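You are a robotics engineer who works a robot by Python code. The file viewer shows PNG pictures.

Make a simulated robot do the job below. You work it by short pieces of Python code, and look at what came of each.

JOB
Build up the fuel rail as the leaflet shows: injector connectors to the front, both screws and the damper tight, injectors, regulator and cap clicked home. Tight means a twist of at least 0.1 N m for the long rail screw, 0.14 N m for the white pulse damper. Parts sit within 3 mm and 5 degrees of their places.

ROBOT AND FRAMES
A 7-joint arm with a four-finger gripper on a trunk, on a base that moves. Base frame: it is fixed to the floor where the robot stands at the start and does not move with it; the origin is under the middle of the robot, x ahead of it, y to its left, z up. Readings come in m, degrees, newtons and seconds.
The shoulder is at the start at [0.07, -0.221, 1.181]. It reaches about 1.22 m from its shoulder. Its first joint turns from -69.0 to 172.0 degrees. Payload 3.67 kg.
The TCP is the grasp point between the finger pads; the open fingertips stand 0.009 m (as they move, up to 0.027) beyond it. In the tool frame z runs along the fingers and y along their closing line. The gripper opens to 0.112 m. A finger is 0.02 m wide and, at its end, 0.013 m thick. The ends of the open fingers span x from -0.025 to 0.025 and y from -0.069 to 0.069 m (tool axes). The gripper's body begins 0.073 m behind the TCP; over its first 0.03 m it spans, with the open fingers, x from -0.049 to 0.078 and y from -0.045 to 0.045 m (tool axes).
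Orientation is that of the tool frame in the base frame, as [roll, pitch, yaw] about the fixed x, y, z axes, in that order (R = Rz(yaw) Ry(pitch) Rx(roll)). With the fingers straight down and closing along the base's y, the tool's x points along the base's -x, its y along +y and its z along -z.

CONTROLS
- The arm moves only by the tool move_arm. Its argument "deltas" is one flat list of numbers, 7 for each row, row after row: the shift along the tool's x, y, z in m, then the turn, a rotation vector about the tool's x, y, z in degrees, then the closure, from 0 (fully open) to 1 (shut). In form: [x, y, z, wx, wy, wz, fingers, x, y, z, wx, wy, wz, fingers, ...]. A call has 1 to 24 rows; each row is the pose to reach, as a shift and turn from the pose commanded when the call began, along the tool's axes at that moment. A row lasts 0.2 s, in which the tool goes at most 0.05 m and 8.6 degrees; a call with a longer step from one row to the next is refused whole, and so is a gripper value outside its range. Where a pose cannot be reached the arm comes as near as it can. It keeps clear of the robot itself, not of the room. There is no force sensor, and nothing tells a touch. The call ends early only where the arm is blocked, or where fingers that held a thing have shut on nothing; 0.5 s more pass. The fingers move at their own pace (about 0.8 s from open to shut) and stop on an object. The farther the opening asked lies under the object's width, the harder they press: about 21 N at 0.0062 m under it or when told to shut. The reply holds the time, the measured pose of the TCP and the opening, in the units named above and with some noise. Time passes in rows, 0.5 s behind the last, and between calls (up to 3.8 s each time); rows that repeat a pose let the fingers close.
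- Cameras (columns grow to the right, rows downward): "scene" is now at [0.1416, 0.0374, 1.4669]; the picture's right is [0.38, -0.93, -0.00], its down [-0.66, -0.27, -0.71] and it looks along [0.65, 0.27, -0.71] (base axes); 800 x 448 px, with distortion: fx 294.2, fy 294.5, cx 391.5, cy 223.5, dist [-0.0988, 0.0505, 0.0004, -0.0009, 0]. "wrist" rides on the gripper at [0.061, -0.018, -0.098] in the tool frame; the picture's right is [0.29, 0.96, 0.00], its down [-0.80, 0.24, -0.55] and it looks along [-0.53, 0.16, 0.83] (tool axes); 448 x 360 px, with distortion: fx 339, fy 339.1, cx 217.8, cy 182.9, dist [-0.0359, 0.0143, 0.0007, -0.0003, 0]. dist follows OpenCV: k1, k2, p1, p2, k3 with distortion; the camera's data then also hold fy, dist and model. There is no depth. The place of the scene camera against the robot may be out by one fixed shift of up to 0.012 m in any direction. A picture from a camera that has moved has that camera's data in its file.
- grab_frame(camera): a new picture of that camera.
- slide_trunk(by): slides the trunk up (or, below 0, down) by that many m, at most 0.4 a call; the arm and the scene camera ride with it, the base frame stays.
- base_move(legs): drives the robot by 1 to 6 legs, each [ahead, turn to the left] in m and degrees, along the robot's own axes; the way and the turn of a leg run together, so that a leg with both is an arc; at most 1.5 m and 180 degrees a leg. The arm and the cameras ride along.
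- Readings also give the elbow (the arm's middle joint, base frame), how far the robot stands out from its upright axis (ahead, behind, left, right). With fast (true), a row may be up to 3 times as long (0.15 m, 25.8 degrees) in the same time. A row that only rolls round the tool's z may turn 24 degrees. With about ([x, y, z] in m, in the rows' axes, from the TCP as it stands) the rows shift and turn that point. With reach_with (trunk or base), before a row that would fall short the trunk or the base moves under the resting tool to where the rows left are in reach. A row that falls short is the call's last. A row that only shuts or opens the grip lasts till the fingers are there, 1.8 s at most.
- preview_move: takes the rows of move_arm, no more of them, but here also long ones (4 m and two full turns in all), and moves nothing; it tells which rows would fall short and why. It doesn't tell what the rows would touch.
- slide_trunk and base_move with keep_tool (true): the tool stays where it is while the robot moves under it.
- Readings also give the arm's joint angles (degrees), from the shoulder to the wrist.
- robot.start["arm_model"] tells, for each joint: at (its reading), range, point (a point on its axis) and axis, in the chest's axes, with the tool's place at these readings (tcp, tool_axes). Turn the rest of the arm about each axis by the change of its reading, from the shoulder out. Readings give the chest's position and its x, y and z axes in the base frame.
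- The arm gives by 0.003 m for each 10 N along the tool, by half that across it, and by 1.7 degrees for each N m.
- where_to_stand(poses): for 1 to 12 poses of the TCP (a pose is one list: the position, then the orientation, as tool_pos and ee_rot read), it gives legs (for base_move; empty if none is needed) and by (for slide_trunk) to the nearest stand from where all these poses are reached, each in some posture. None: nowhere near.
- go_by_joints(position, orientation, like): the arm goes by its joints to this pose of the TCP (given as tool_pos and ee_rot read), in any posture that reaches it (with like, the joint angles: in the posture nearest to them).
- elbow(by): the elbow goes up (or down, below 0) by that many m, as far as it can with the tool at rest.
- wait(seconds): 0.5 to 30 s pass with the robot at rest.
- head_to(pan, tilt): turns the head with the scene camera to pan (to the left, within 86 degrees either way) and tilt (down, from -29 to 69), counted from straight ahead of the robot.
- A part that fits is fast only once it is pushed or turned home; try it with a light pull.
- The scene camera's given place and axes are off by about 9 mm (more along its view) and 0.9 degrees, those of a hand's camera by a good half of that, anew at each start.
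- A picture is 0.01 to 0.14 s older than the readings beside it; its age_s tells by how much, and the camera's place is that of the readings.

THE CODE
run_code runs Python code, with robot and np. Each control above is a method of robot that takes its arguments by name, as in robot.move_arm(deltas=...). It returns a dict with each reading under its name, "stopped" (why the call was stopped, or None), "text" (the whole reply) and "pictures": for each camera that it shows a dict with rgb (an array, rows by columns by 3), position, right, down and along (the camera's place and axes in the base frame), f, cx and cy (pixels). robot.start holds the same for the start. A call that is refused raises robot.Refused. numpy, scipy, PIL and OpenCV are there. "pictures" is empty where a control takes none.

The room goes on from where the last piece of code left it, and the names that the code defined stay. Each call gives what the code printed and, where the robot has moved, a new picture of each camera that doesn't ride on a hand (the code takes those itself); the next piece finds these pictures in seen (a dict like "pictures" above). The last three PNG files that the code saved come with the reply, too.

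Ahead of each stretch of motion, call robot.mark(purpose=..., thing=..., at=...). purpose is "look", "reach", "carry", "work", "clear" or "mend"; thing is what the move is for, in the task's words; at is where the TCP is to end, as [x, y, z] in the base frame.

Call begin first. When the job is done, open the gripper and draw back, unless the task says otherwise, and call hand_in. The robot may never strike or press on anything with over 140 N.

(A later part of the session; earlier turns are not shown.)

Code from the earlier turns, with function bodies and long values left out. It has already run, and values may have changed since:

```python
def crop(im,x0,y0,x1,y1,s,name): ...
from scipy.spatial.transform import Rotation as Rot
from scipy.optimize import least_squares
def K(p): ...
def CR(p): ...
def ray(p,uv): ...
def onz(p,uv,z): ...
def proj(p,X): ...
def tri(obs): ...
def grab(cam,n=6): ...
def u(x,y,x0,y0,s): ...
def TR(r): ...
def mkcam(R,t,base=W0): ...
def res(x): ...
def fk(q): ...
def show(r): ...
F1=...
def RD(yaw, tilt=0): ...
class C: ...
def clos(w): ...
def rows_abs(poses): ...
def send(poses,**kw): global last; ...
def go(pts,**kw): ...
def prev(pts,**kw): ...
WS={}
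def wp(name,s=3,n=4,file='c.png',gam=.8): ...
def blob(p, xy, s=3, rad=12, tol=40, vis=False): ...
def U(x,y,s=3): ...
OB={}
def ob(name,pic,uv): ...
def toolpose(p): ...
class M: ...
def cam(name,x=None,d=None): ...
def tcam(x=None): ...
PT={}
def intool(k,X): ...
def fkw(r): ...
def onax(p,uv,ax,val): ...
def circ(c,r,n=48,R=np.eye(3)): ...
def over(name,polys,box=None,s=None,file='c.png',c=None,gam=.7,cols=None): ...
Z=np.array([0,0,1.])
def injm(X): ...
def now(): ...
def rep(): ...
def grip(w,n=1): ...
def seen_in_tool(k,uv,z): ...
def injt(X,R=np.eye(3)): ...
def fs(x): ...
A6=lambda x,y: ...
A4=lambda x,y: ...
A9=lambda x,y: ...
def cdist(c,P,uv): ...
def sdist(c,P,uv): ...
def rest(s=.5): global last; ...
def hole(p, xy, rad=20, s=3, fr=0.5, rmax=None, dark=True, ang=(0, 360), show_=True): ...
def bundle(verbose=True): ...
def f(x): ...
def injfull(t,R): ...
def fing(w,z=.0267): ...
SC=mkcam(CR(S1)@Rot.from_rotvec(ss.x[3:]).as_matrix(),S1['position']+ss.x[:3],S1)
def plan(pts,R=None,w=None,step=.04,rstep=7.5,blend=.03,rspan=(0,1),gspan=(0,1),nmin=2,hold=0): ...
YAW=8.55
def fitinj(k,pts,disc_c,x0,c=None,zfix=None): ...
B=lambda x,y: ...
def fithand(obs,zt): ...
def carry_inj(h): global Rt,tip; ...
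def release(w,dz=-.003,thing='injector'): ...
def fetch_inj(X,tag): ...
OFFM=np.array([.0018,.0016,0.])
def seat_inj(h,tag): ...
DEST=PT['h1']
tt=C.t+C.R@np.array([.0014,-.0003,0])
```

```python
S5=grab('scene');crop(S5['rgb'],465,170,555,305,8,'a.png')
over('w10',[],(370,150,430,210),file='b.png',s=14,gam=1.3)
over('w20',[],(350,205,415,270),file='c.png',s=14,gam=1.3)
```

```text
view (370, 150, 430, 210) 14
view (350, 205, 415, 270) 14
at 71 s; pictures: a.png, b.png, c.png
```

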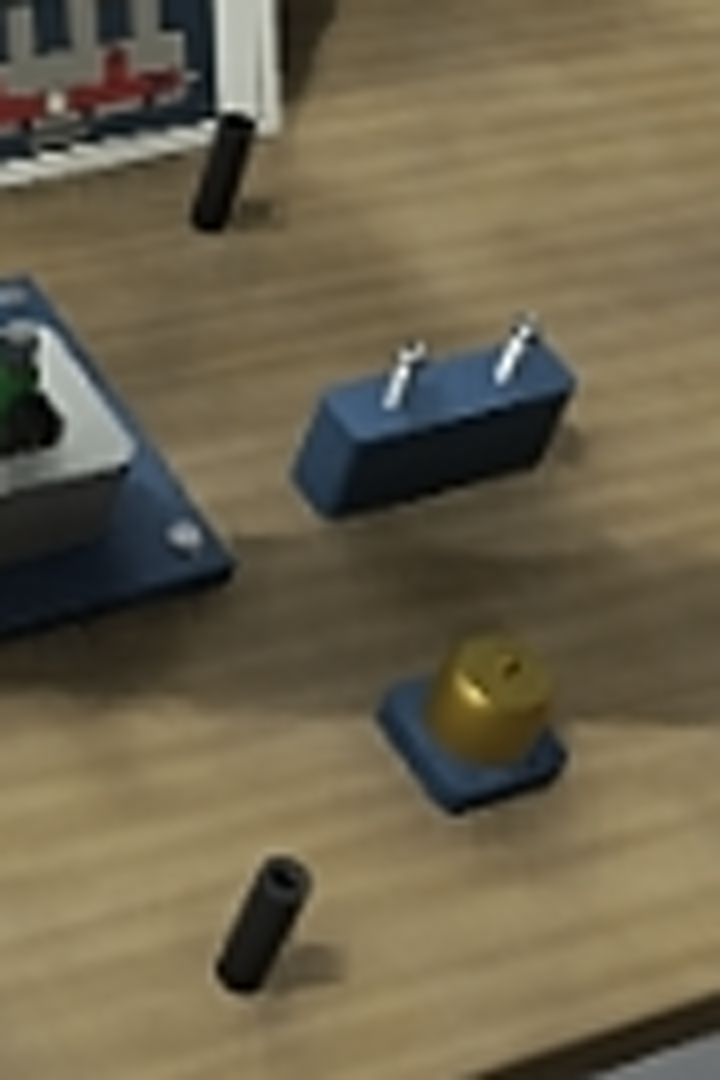

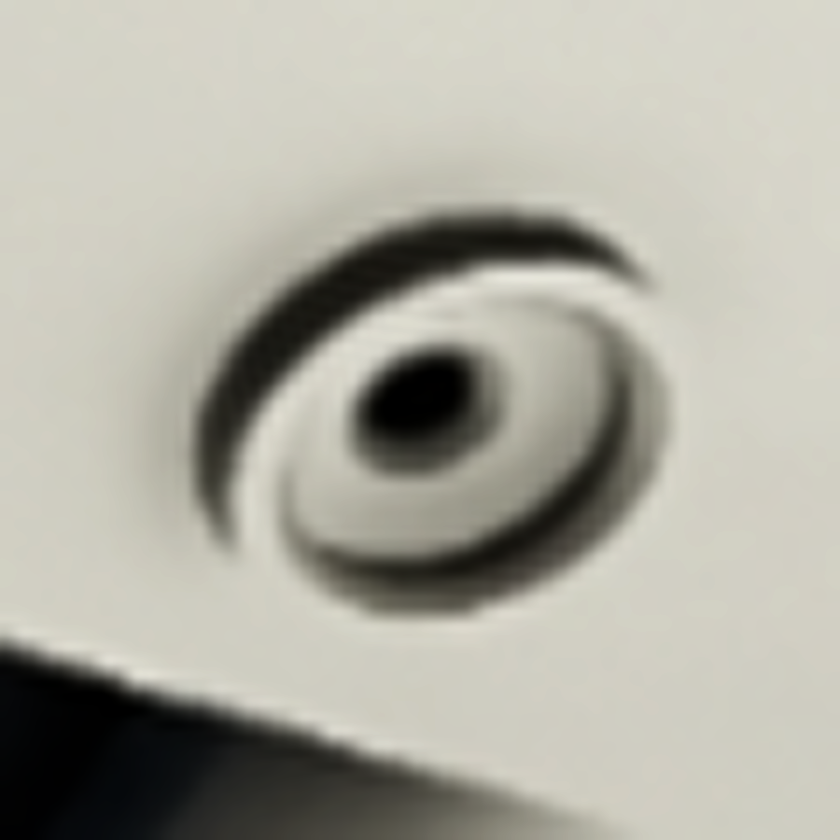

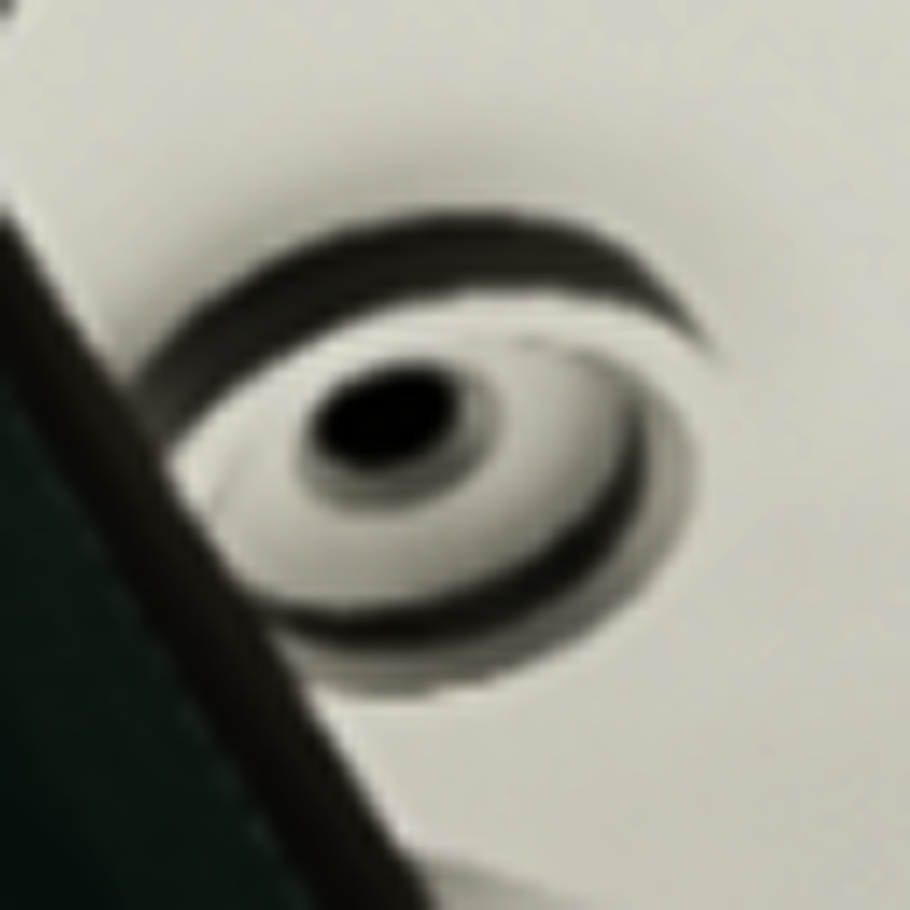

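```python
ob('boss1','w10',u(428,408,370,150,14));ob('boss1','w20',u(399,438,350,205,14))
for k in OB['boss1']: print(onz(cam(k),OB['boss1'][k],.8698))
print(onz(SC,F1['boss1'],.8698))
Uv=np.array([np.cos(np.radians(YAW)),np.sin(np.radians(YAW)),0]);Vv=np.array([-Uv[1],Uv[0],0])
MC=(PT['h2']+PT['h3'])/2+[-.001,-.0004,0]
def uvz(X): d=np.array(X)-MC;return np.array([d@Uv,d@Vv,d[2]])
def W(u_,v_,z_): return MC+u_*Uv+v_*Vv+z_*Z
for k in OB['boss1']: print(uvz(onz(cam(k),OB['boss1'][k],.8698)))
print('rail',[ (n,uvz(PT[n])-uvz(PT['stud'])) for n in('tabL','tabR','sock','valve')])
G=lambda x,y:u(x,y,465,170,8)
def vert(c,base,uv):
    s=least_squares(lambda z:(proj(c,base+z[0]*Z)[0]-uv),[.03]);return s.x[0],s.fun.round(1)
TZ=.821
for n,a,b_ in(('spA',(242,972),(287,877)),('spB',(208,220),(238,124))):
    PT[n]=onz(SC,G(*a),TZ);print(n,PT[n],vert(SC,PT[n],G(*b_)))
print('leafR',onz(SC,G(277,133),TZ),uvz(onz(SC,G(277,133),TZ)),uvz(PT['spB']))
X=onz(SC,G(332,520),TZ);print('screw block',X,vert(SC,X,G(362,440)))
prev([C.t+[0,0,.08],np.r_[PT['spA'][:2],.96],np.r_[PT['spA'][:2],.88]],R=RD(-10))
```

```text
[0.8152 0.2467 0.8698]
[0.8164 0.247  0.8698]
[0.8166 0.2438 0.8698]
[ 0.0341  0.0737 -0.    ]
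[ 0.0352  0.0739 -0.    ]
rail [('tabL', array([ 0.036 ,  0.0704, -0.0249])), ('tabR', array([ 0.0287, -0.0735, -0.0255])), ('sock', array([ 0.0074,  0.1219, -0.0021])), ('valve', array([-0.0064, -0.1219,  0.002 ]))]
spA [0.6138 0.0339 0.821 ] (np.float64(0.053714852354813596), array([-0.1, -0. ]))
spB [ 0.9642 -0.0955  0.821 ] (np.float64(0.05192671728048701), array([-0.2, -0.1]))
leafR [ 1.0162 -0.1498  0.821 ] [ 0.1739 -0.3482 -0.0488] [ 0.1305 -0.2868 -0.0488]
screw block [ 0.7926 -0.0756  0.821 ] (np.float64(0.04265619667639157), array([0.2, 0.1]))
every row is in reach
at 71 s; pictures: scene
```

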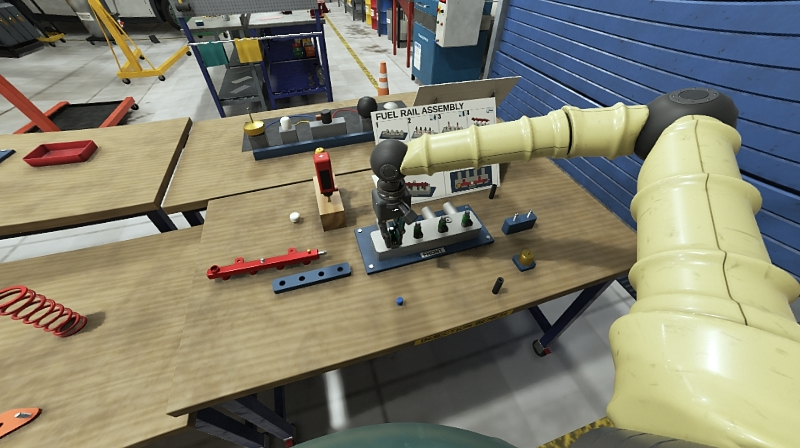

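```python
release(.034);wp('i1g',file=None)
X=PT['spA'];robot.mark(purpose='reach',thing='spacer',at=[float(X[0]),float(X[1]),0.87])
go([np.r_[C.t[:2],.995],np.r_[X[:2],.985]+OFFM,np.r_[X[:2],.925]+OFFM],R=RD(YAW),rspan=(.15,.7),blend=.035,step=.048,hold=1);rep();wp('sa1',file=None)
def spm(X,h=.053,r=.008): return [circ(X,r),circ(X+h*Z,r),circ(X+h*Z,.004)]
over('sa1',spm(X),s=3,file='a.png')
```

```text
t 72.0 pos [0.7755 0.2762 0.9089] err mm [-2.1 -0.9  0.6] deg [ 0.01 -0.14 -0.14] w 0.0347 q [103.4, 48.1, 67.4, 118.1, 91.4, 75.4, -114.4] ch 1.1817
t 75.5 pos [0.6156 0.0353 0.9237] err mm [-0.  -0.2 -1.3] deg [-0.1  -0.01 -0.05] w 0.0347 q [113.6, 87.6, 60.9, 138.6, 86.5, 85.6, -130.4] ch 1.1798
  cam-pose [0.6157 0.0342 0.9259] off cmd mm [ 0.  -1.3  0.9] rot [-0.17  0.05 -0.05] rd-cam [-0.1  1.1 -2.2]
view (0, 0, 448, 360) 3
at 75 s; pictures: scene, a.png
```

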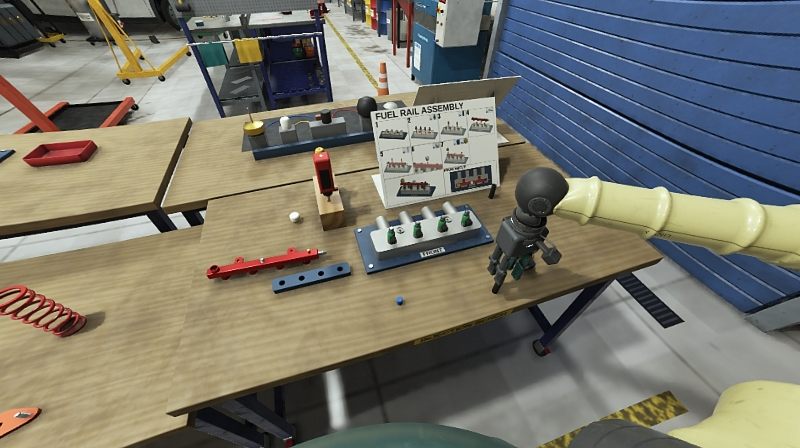

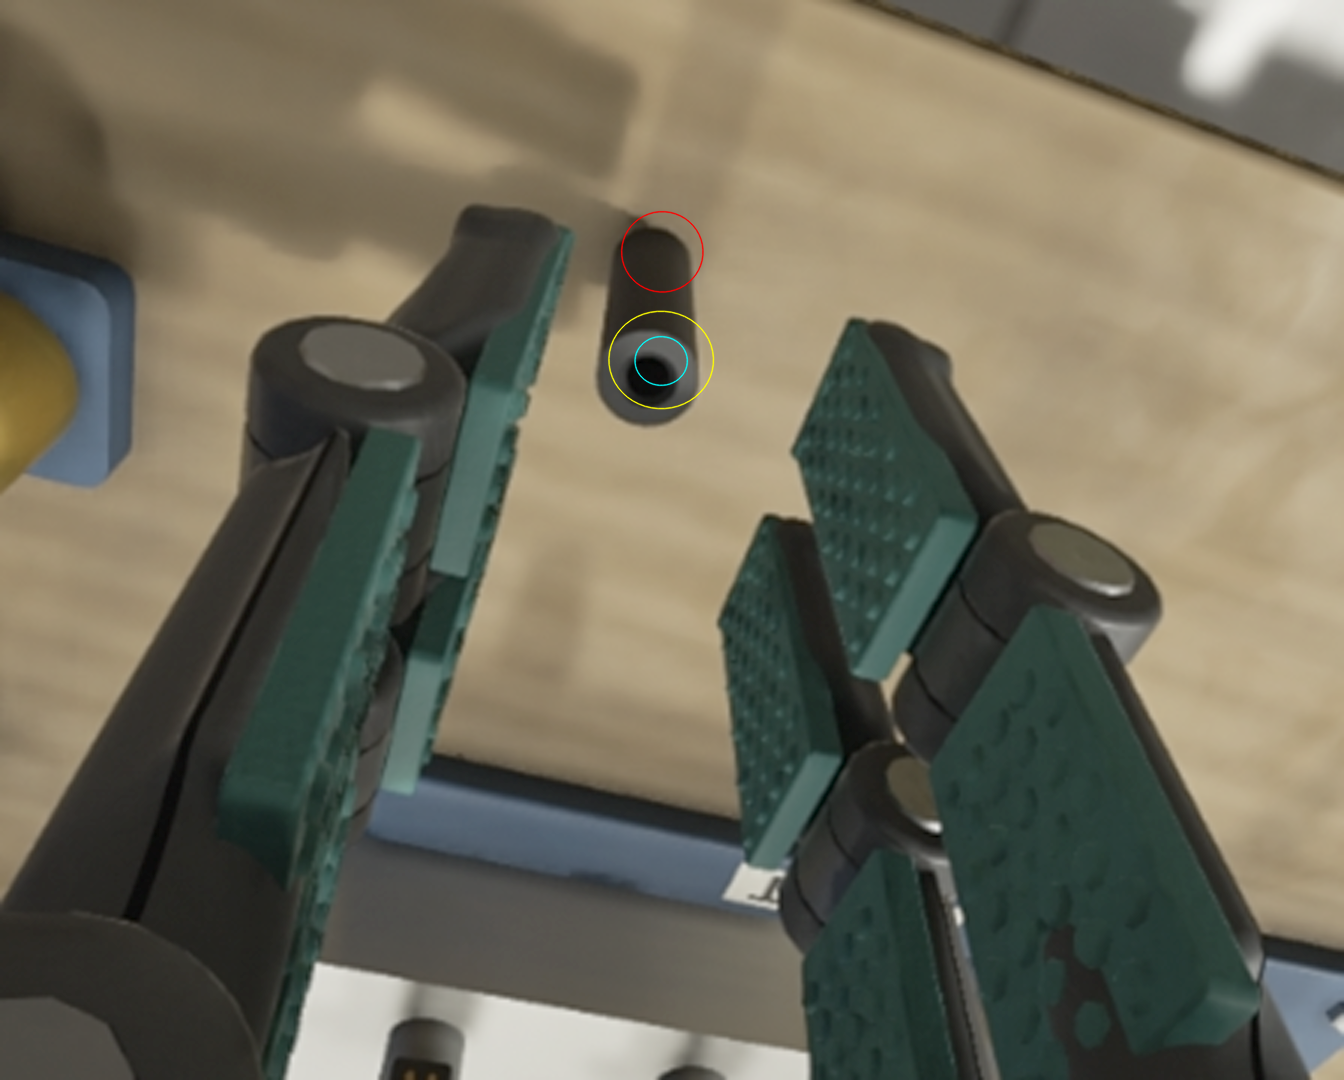

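```python
Xb=onz(cam('sa1'),U(651,266),TZ);h,_=vert(cam('sa1'),Xb,U(648,378));print(Xb,h,_)
X=onz(cam('sa1'),U(648,378),TZ+.053);print(X)
e=seen_in_tool('sa1',U(648,378),TZ+.053);print(e);e[2]=0
go([C.t+C.R@e+[0,0,-.015],C.t+C.R@e+[0,0,-.051]],w=.022,step=.018,blend=.01,gspan=(.3,1),hold=1);rep();wp('sa2',file=None)
over('sa2',spm(X-.053*Z),(160,70,290,230),file='a.png')
S6=grab('scene',8);crop(S6['rgb'],365,90,505,215,8,'b.png')
```

```text
[0.6173 0.0332 0.821 ] 0.05316733973110792 [-0.4 -0. ]
[0.6173 0.0334 0.874 ]
[-0.0015 -0.0009  0.0519]
t 77.2 pos [0.6177 0.033  0.8734] err mm [ 0.4 -1.9 -0.6] deg [ 0.27  0.24 -0.05] w 0.0205 q [110.1, 86.7, 56.8, 137.4, 81.3, 80.4, -130.2] ch 1.1798
  cam-pose [0.6149 0.0326 0.875 ] off cmd mm [-2.4 -2.3  1. ] rot [-0.08  0.22 -0.03] rd-cam [ 2.8  0.4 -1.6]
view (160, 70, 290, 230) 6
at 77 s; pictures: scene, a.png, b.png
```

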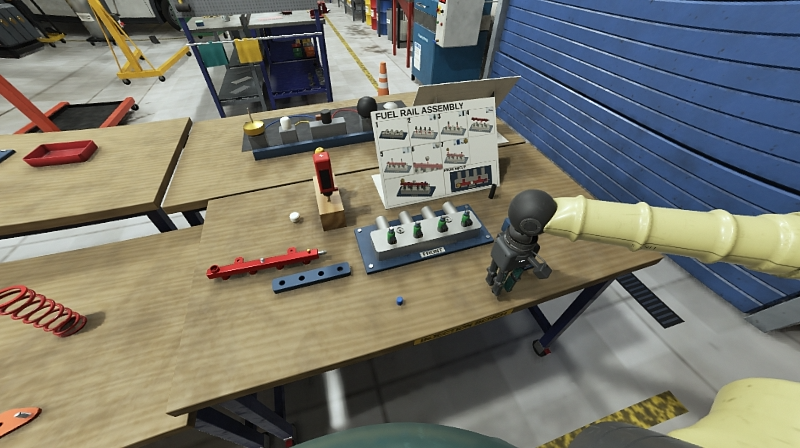

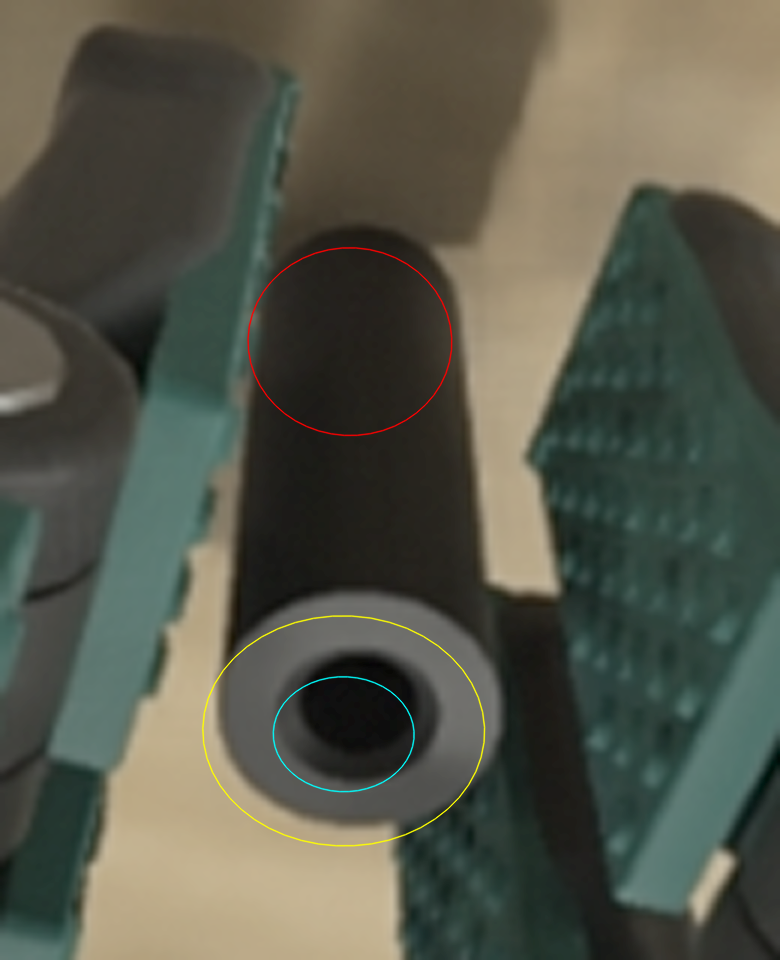

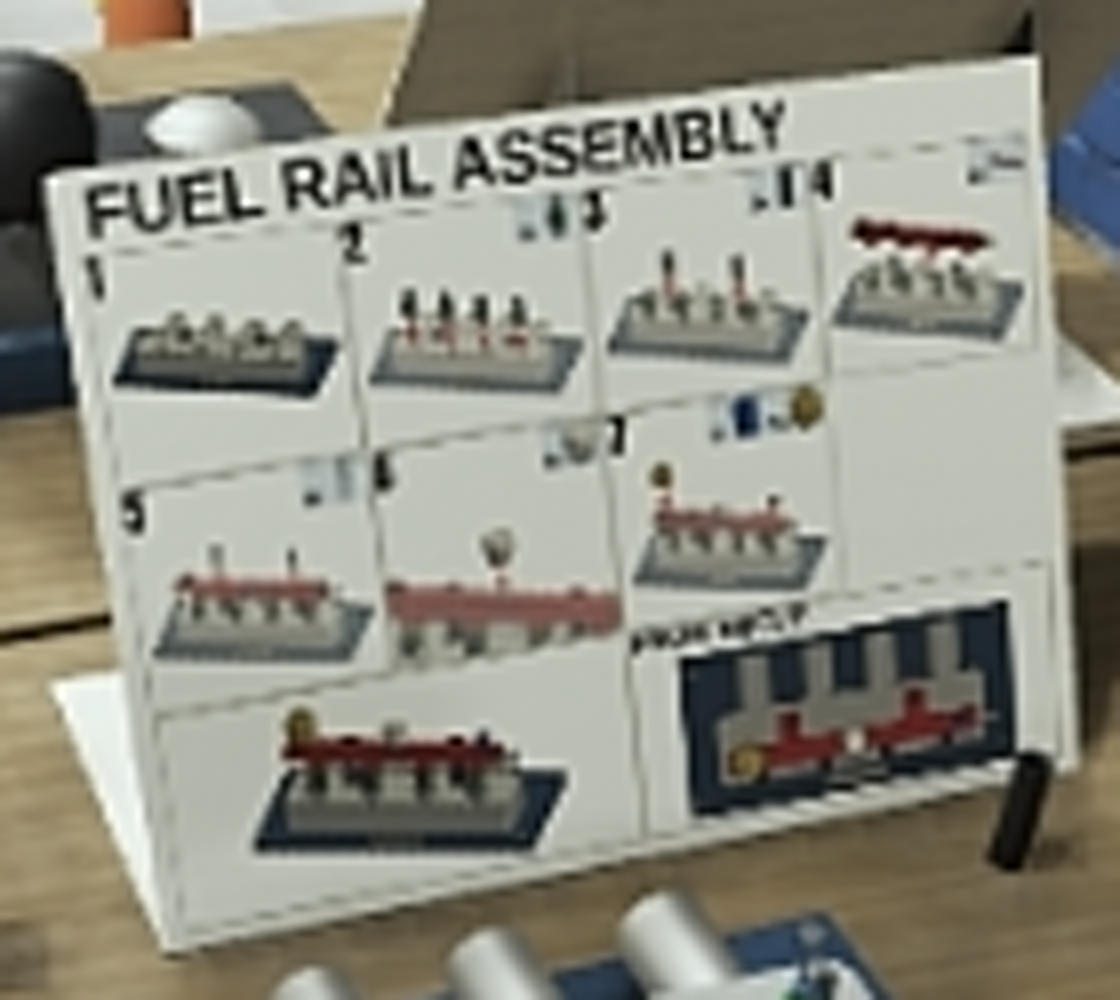

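```python
D=lambda x,y:u(x,y,160,70,6)
e=onax(tcam(),D(360,712),2,.001);print(e)
# leaflet lean
Lb=onz(SC,u(168,953,365,90,8),TZ);Rb=onz(SC,u(1080,770,365,90,8),TZ)
for P,uv in((Lb,u(45,178,365,90,8)),(Rb,u(1040,55,365,90,8))):
    s=least_squares(lambda x:proj(SC,P+x[0]*Uv+x[1]*Z)[0]-uv,[.1,.25]);print(uvz(P),s.x)
assert np.linalg.norm(e[:2])<.0018
grip(.003);rep()
robot.mark(purpose='carry',thing='spacer',at=[float(x) for x in W(.033,.072,.055)])
go([C.t+[0,0,.02]],step=.01);rep();wp('sa3',file=None)
over('sa3',spm(np.array([0,0,.054]),h=-.053),(160,70,290,230),file='a.png',c=tcam(),gam=.5)
```

```text
[-0.0007  0.0009  0.001 ]
[ 0.182   0.0711 -0.0488] [0.1417 0.2655]
[ 0.1753 -0.3507 -0.0488] [0.1468 0.2639]
t 77.9 pos [0.6172 0.0331 0.8739] err mm [-0.1 -1.8 -0.1] deg [ 0.27  0.24 -0.05] w 0.0106 q [110.1, 86.8, 56.9, 137.5, 81.3, 80.4, -130.3] ch 1.1798
  cam-pose [0.6144 0.0327 0.8754] off cmd mm [-2.9 -2.2  1.4] rot [-0.04  0.23 -0.02] rd-cam [ 2.8  0.4 -1.5]
t 78.6 pos [0.616  0.0353 0.8938] err mm [-1.3  0.4 -0.2] deg [ 0.27  0.24 -0.05] w 0.0106 q [111.9, 87.2, 58.0, 137.9, 83.4, 82.4, -130.5] ch 1.1797
  cam-pose [0.6151 0.0325 0.8945] off cmd mm [-2.1 -2.3  0.5] rot [ 0.13  0.09 -0.07] rd-cam [ 0.9  2.8 -0.7]
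view (160, 70, 290, 230) 6
at 79 s; pictures: scene, a.png
```

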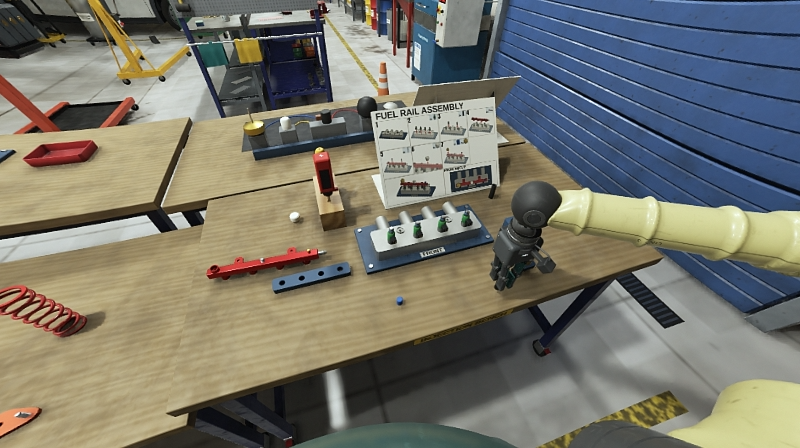

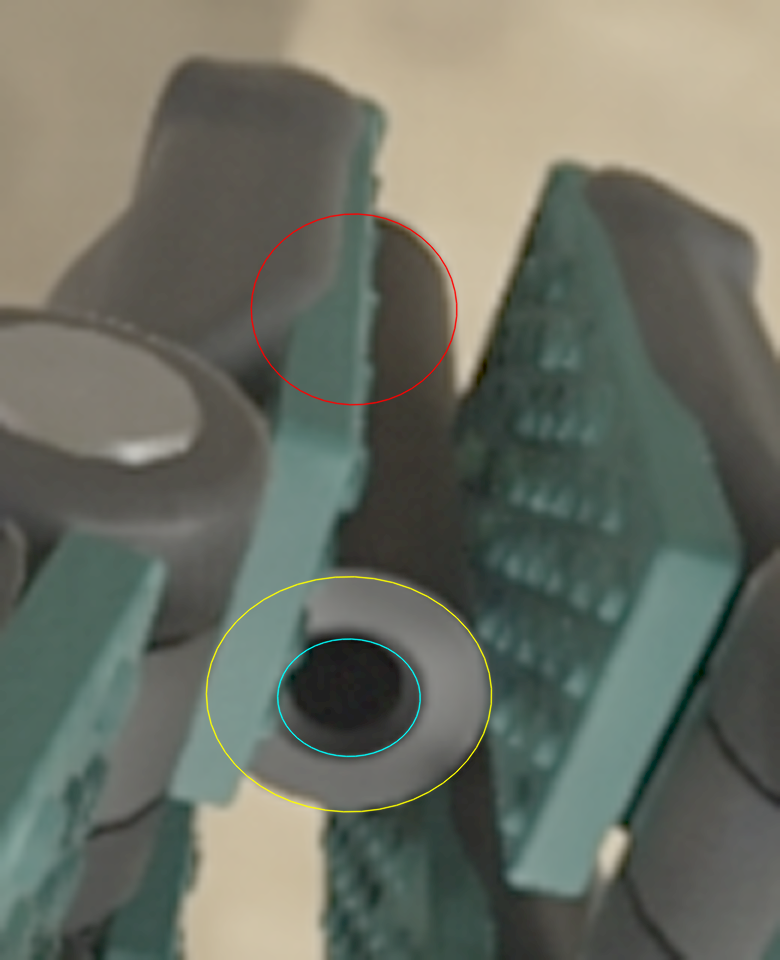

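```python
tip=np.array([-.0002,-.0005,.054])
BS={'L':W(.033,.072,0),'R':W(.033,-.072,0)}
tg=BS['L']+.011*Z-RD(YAW)@tip+OFFM
go([np.r_[C.t[:2],1.005],np.r_[tg[:2],1.01],tg],R=RD(YAW),blend=.035,step=.045,hold=1);R_,t_=rep();print(t_+R_@tip-BS['L']);wp('sa4',file=None)
def manm(): return [circ(W(0,v,.0557),.0047) for v in(.108,.036,-.036,-.108)]+[circ(BS[k]+h*Z,r) for k in BS for h,r in((0,.0115),(.004,.0105))]
over('sa4',manm(),s=3,file='a.png')
over('sa4',manm(),(180,70,280,160),file='b.png',gam=.8)
```

```text
t 82.9 pos [0.8141 0.2451 0.935 ] err mm [-1.9 -1.8  0.2] deg [ 0.17  0.23 -0.05] w 0.0106 q [105.1, 50.1, 68.3, 113.4, 95.3, 77.1, -120.6] ch 1.1809
  cam-pose [0.8141 0.2448 0.9375] off cmd mm [-1.9 -2.1  2.7] rot [-0.05  0.21  0.  ] rd-cam [ 0.   0.3 -2.5]
[-0.0003 -0.0006  0.0137]
view (0, 0, 448, 360) 3
view (180, 70, 280, 160) 12
at 83 s; pictures: scene, a.png, b.png
```

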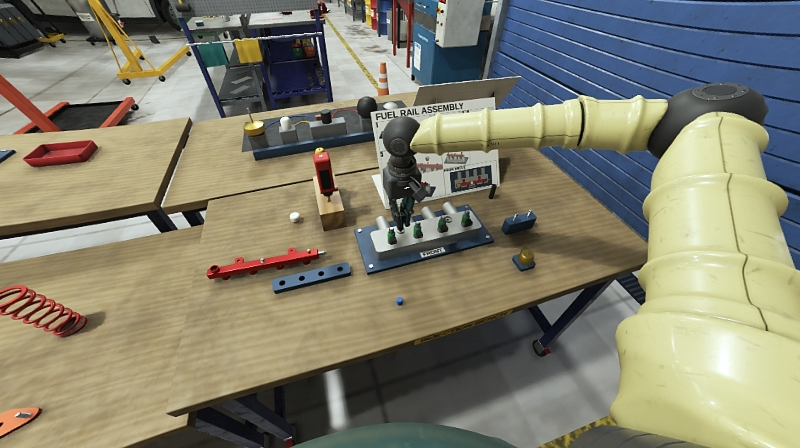

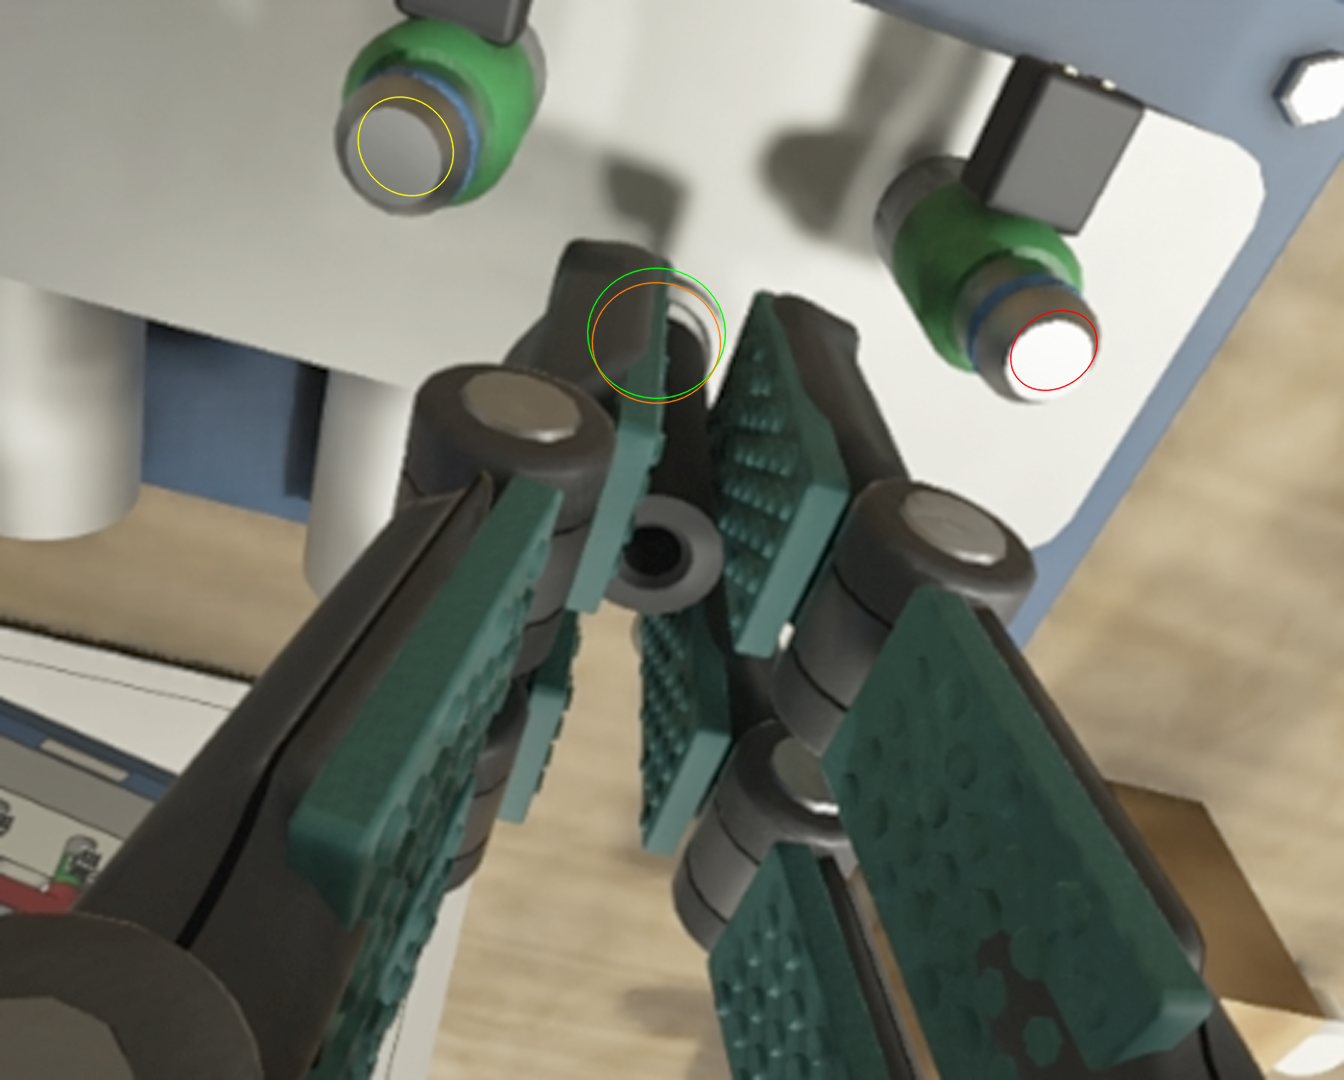

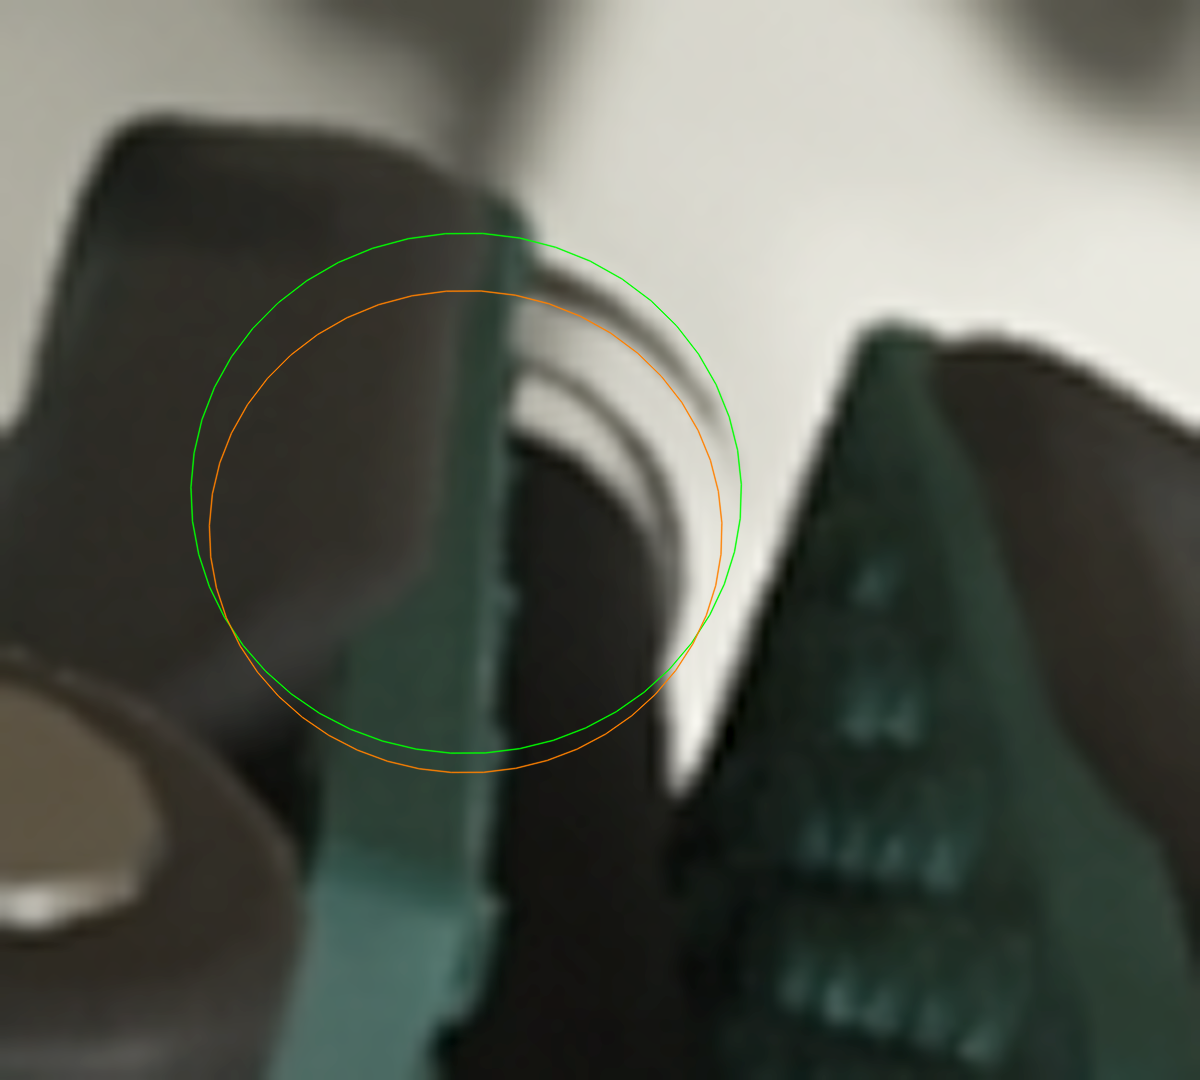

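```python
IT=[W(0,v,.0557) for v in(.108,.036,-.036,-.108)]
def locate(k,pairs,sp=.0012,sr=.0015):
    X=np.array([a for a,b in pairs]);uv=np.array([b for a,b in pairs])
    s=least_squares(lambda d:np.r_[(proj(cam(k,None,d),X)-uv).ravel()/.4,d[:3]/sp,d[3:]/sr],np.zeros(6),x_scale=.001)
    M.d[k]=s.x;print('locate',k,(s.x[:3]*1e3).round(1),np.degrees(s.x[3:]).round(2),(s.fun[:-6]*.4).round(1));return tp(k)
def tp(k):
    R,t=toolpose(WS[k]);d=M.d.get(k,np.zeros(6));return Rot.from_rotvec(d[3:]).as_matrix()@R,t+d[:3]
R_,t_=locate('sa4',[(IT[0],U(1050,358)),(IT[1],U(394,155))]);print(uvz(t_+R_@tip))
ring=lambda X:[circ(X,.012),circ(X+.004*Z,.012),circ(X+.004*Z,.0105),circ(X,.009),circ(X,.004)]
over('sa4',ring(BS['L']),(180,70,280,160),file='a.png',gam=.8,s=9)
q=hole(WS['w20'],(1067,512),fr=60,ang=(150,450));locate('w20',[(PT['h2'],q)])
over('w20',ring(BS['L'])+[circ(W(0,.036,0),.0082)],(330,145,420,265),file='b.png',gam=1,s=9)
over('w10',ring(BS['L'])+[circ(W(0,.036,0),.0082),circ(W(0,-.036,0),.0082)],(260,70,430,205),file='c.png',gam=1,s=7)
```

```text
locate sa4 [-0.6  0.6 -1.4] [ 0.01 -0.   -0.05] [-0.1  0.2  0.1 -0.2]
[0.0321 0.0721 0.0123]
view (180, 70, 280, 160) 9
hole (1067, 512) shift [-1.1  0.3] dia [22.4 29.6]
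locate w20 [-0.9  0.1 -0.2] [-0.    0.    0.01] [ 0. -0.]
view (330, 145, 420, 265) 9
view (260, 70, 430, 205) 7
at 83 s; pictures: a.png, b.png, c.png
```

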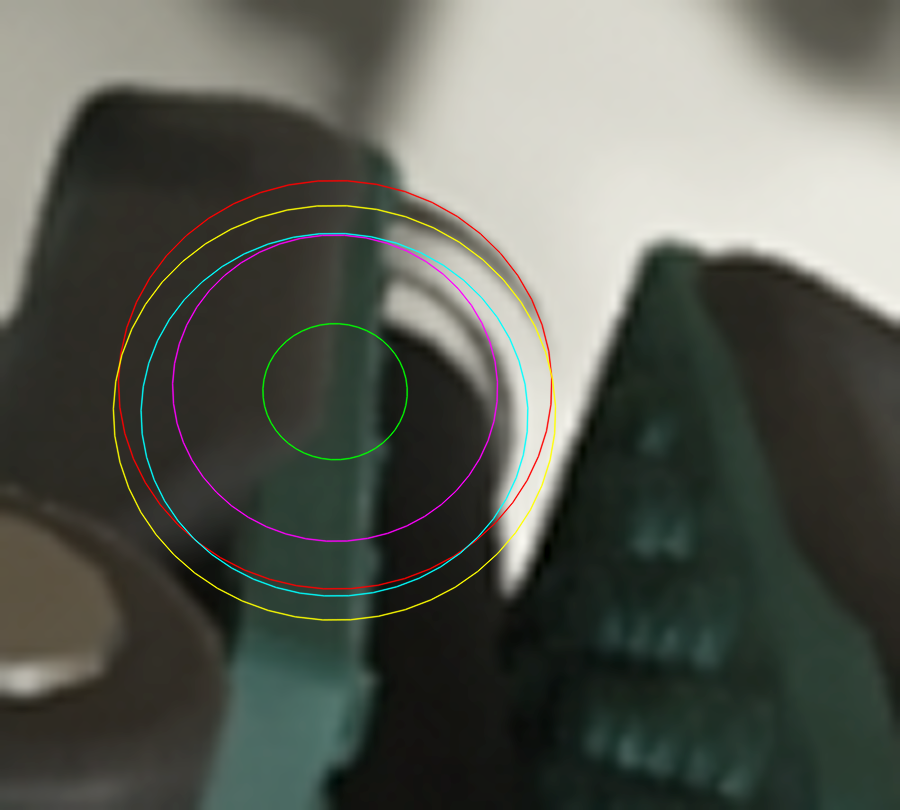

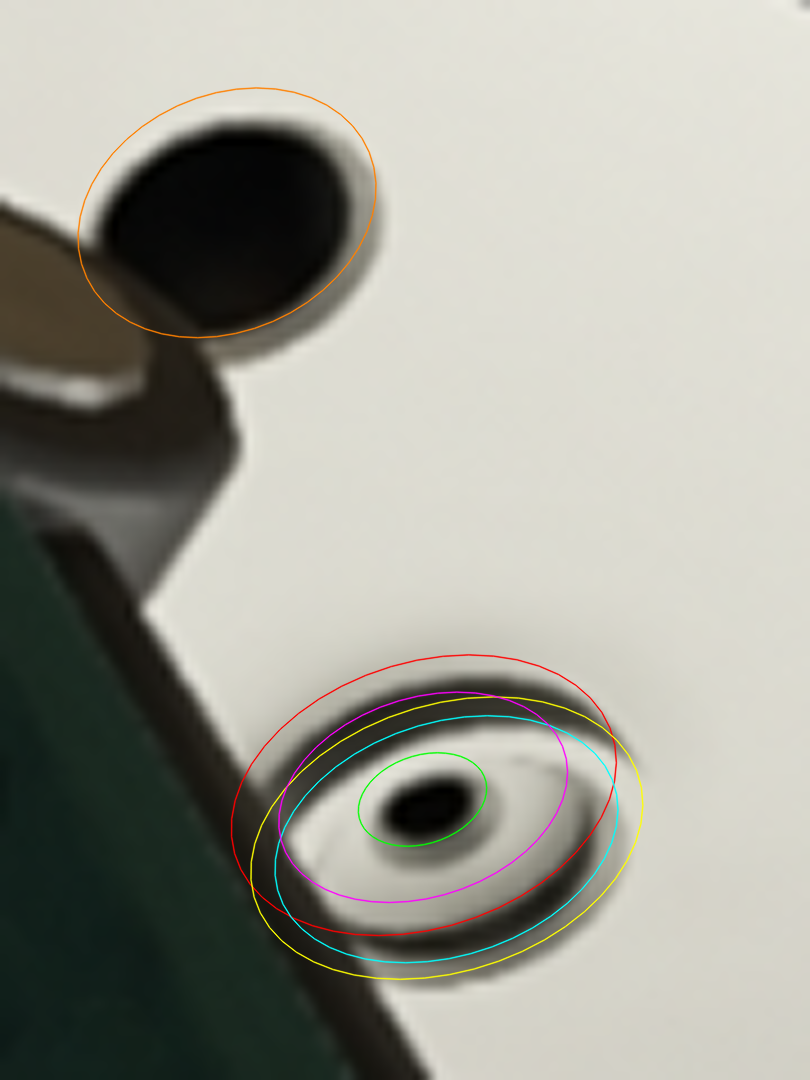

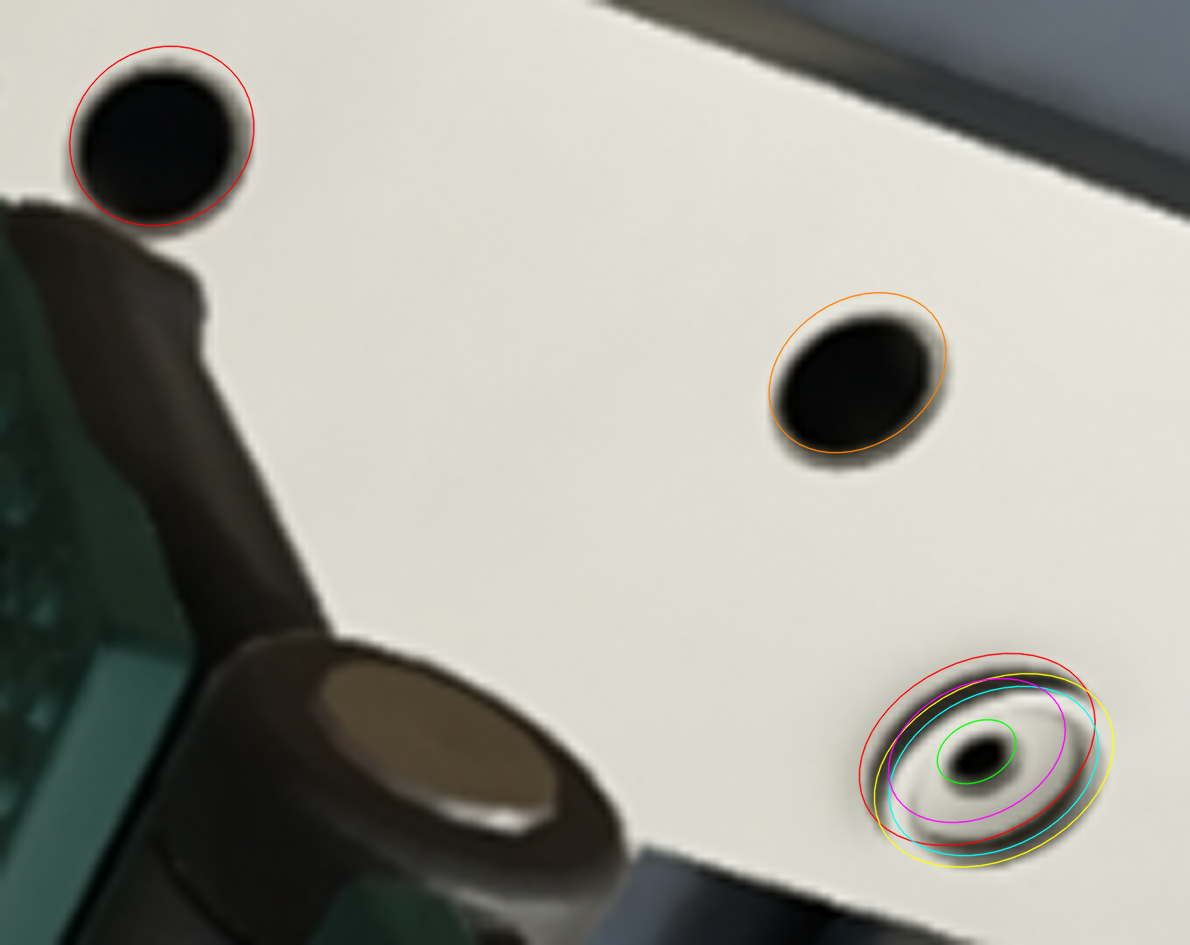

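```python
c=.0010*Uv
go([C.t+c-.004*Z,C.t+c-.0145*Z],step=.005,blend=.002,hold=1);rep();p=wp('sa5',file=None)
print(proj(cam('sa5'),IT[:2])*3+1)
over('sa5',manm(),s=3,file='a.png')
```

```text
t 84.2 pos [0.8157 0.248  0.926 ] err mm [-1.3  0.9  5.7] deg [-0.04  0.3  -0.05] w 0.0106 q [104.5, 49.8, 67.8, 112.9, 94.8, 76.5, -120.6] ch 1.18
  cam-pose [0.8154 0.2472 0.9276] off cmd mm [-1.6  0.2  7.2] rot [-0.1   0.13 -0.09] rd-cam [ 0.3  0.8 -1.6]
[[1073.5021  368.9816]
 [ 360.0126  147.1154]]
view (0, 0, 448, 360) 3
at 84 s; pictures: scene, a.png
```

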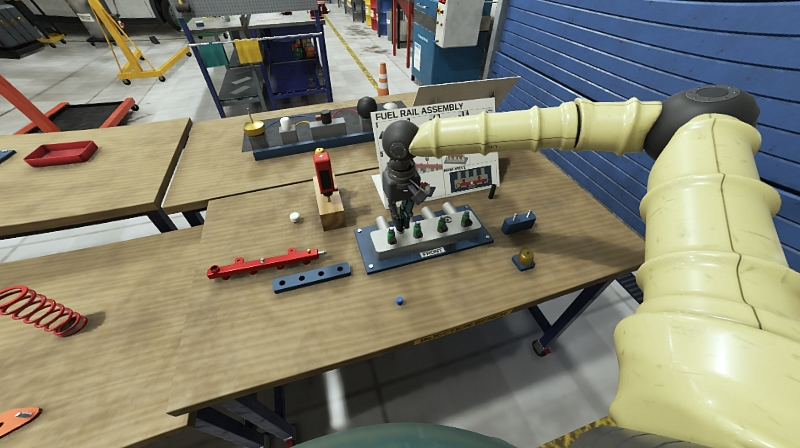

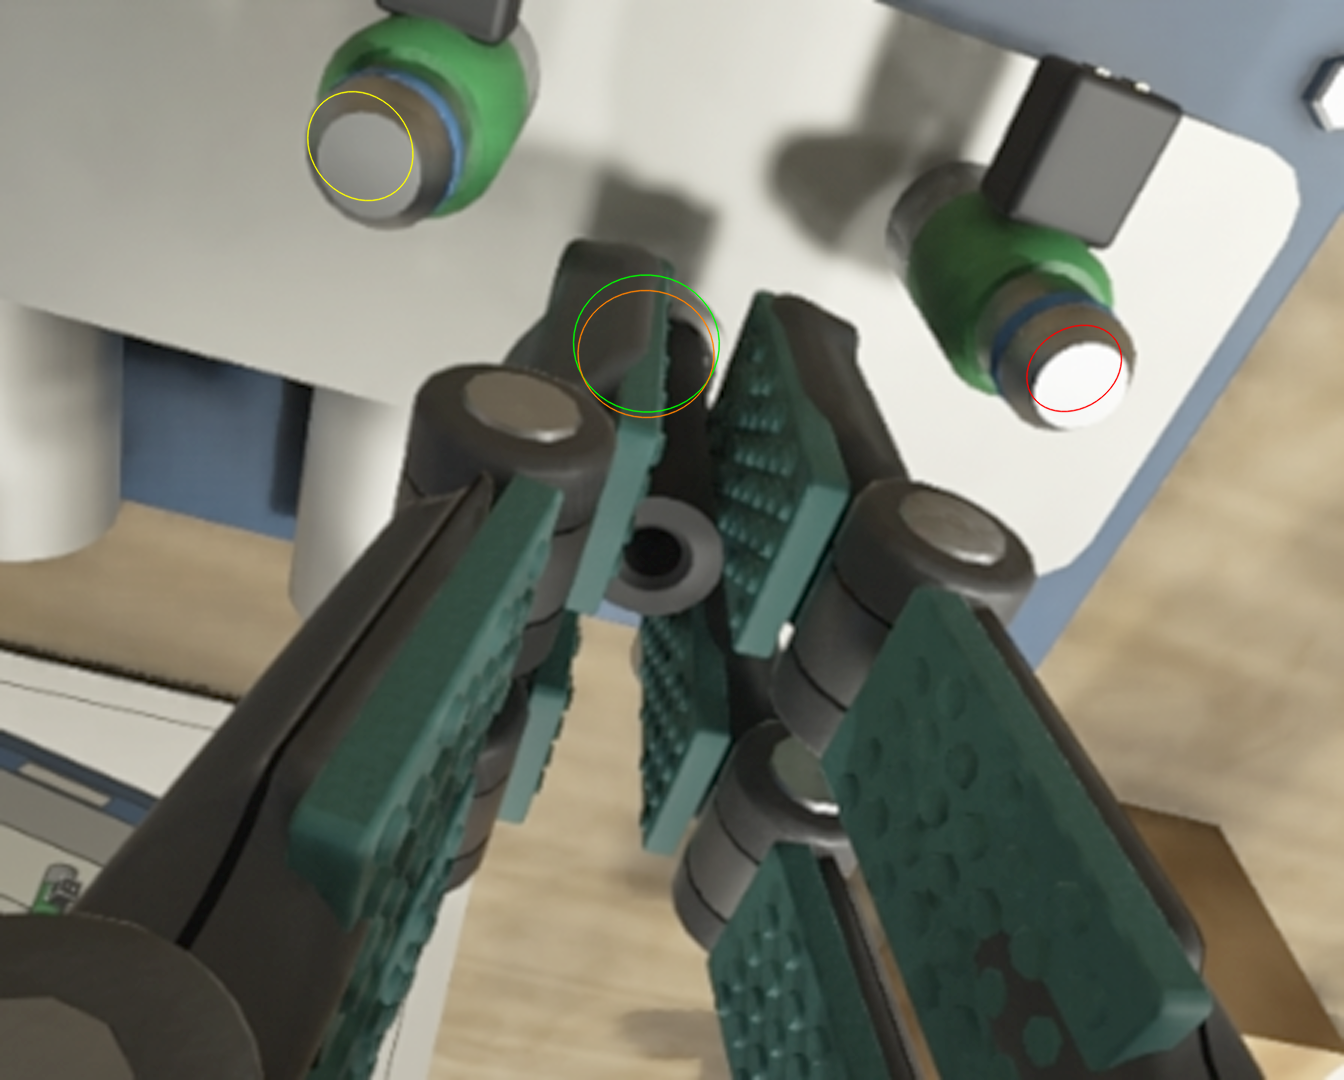

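```python
R_,t_=locate('sa5',[(IT[0],U(1080,385)),(IT[1],U(368,165))]);print(uvz(t_+R_@tip))
ring=lambda X:[circ(X,.0115),circ(X+.004*Z,.0115),circ(X+.004*Z,.0105),circ(X,.0085),circ(X,.004)]
over('sa5',ring(BS['L'])+[circ(t_+R_@tip,.008)],(190,80,270,160),file='a.png',gam=.8,s=10)
over('sa5',[],(190,80,270,160),file='b.png',gam=.8,s=10)
S7=grab('scene');over(S7,ring(BS['L'])[:2],(385,210,415,245),c=SC,file='c.png',s=20)
```

```text
locate sa5 [-0.9 -1.2 -0.8] [-0. -0.  0.] [-0. -0. -0. -0.]
[0.0332 0.0726 0.003 ]
view (190, 80, 270, 160) 10
view (190, 80, 270, 160) 10
view (385, 210, 415, 245) 20
at 84 s; pictures: a.png, b.png, c.png
```

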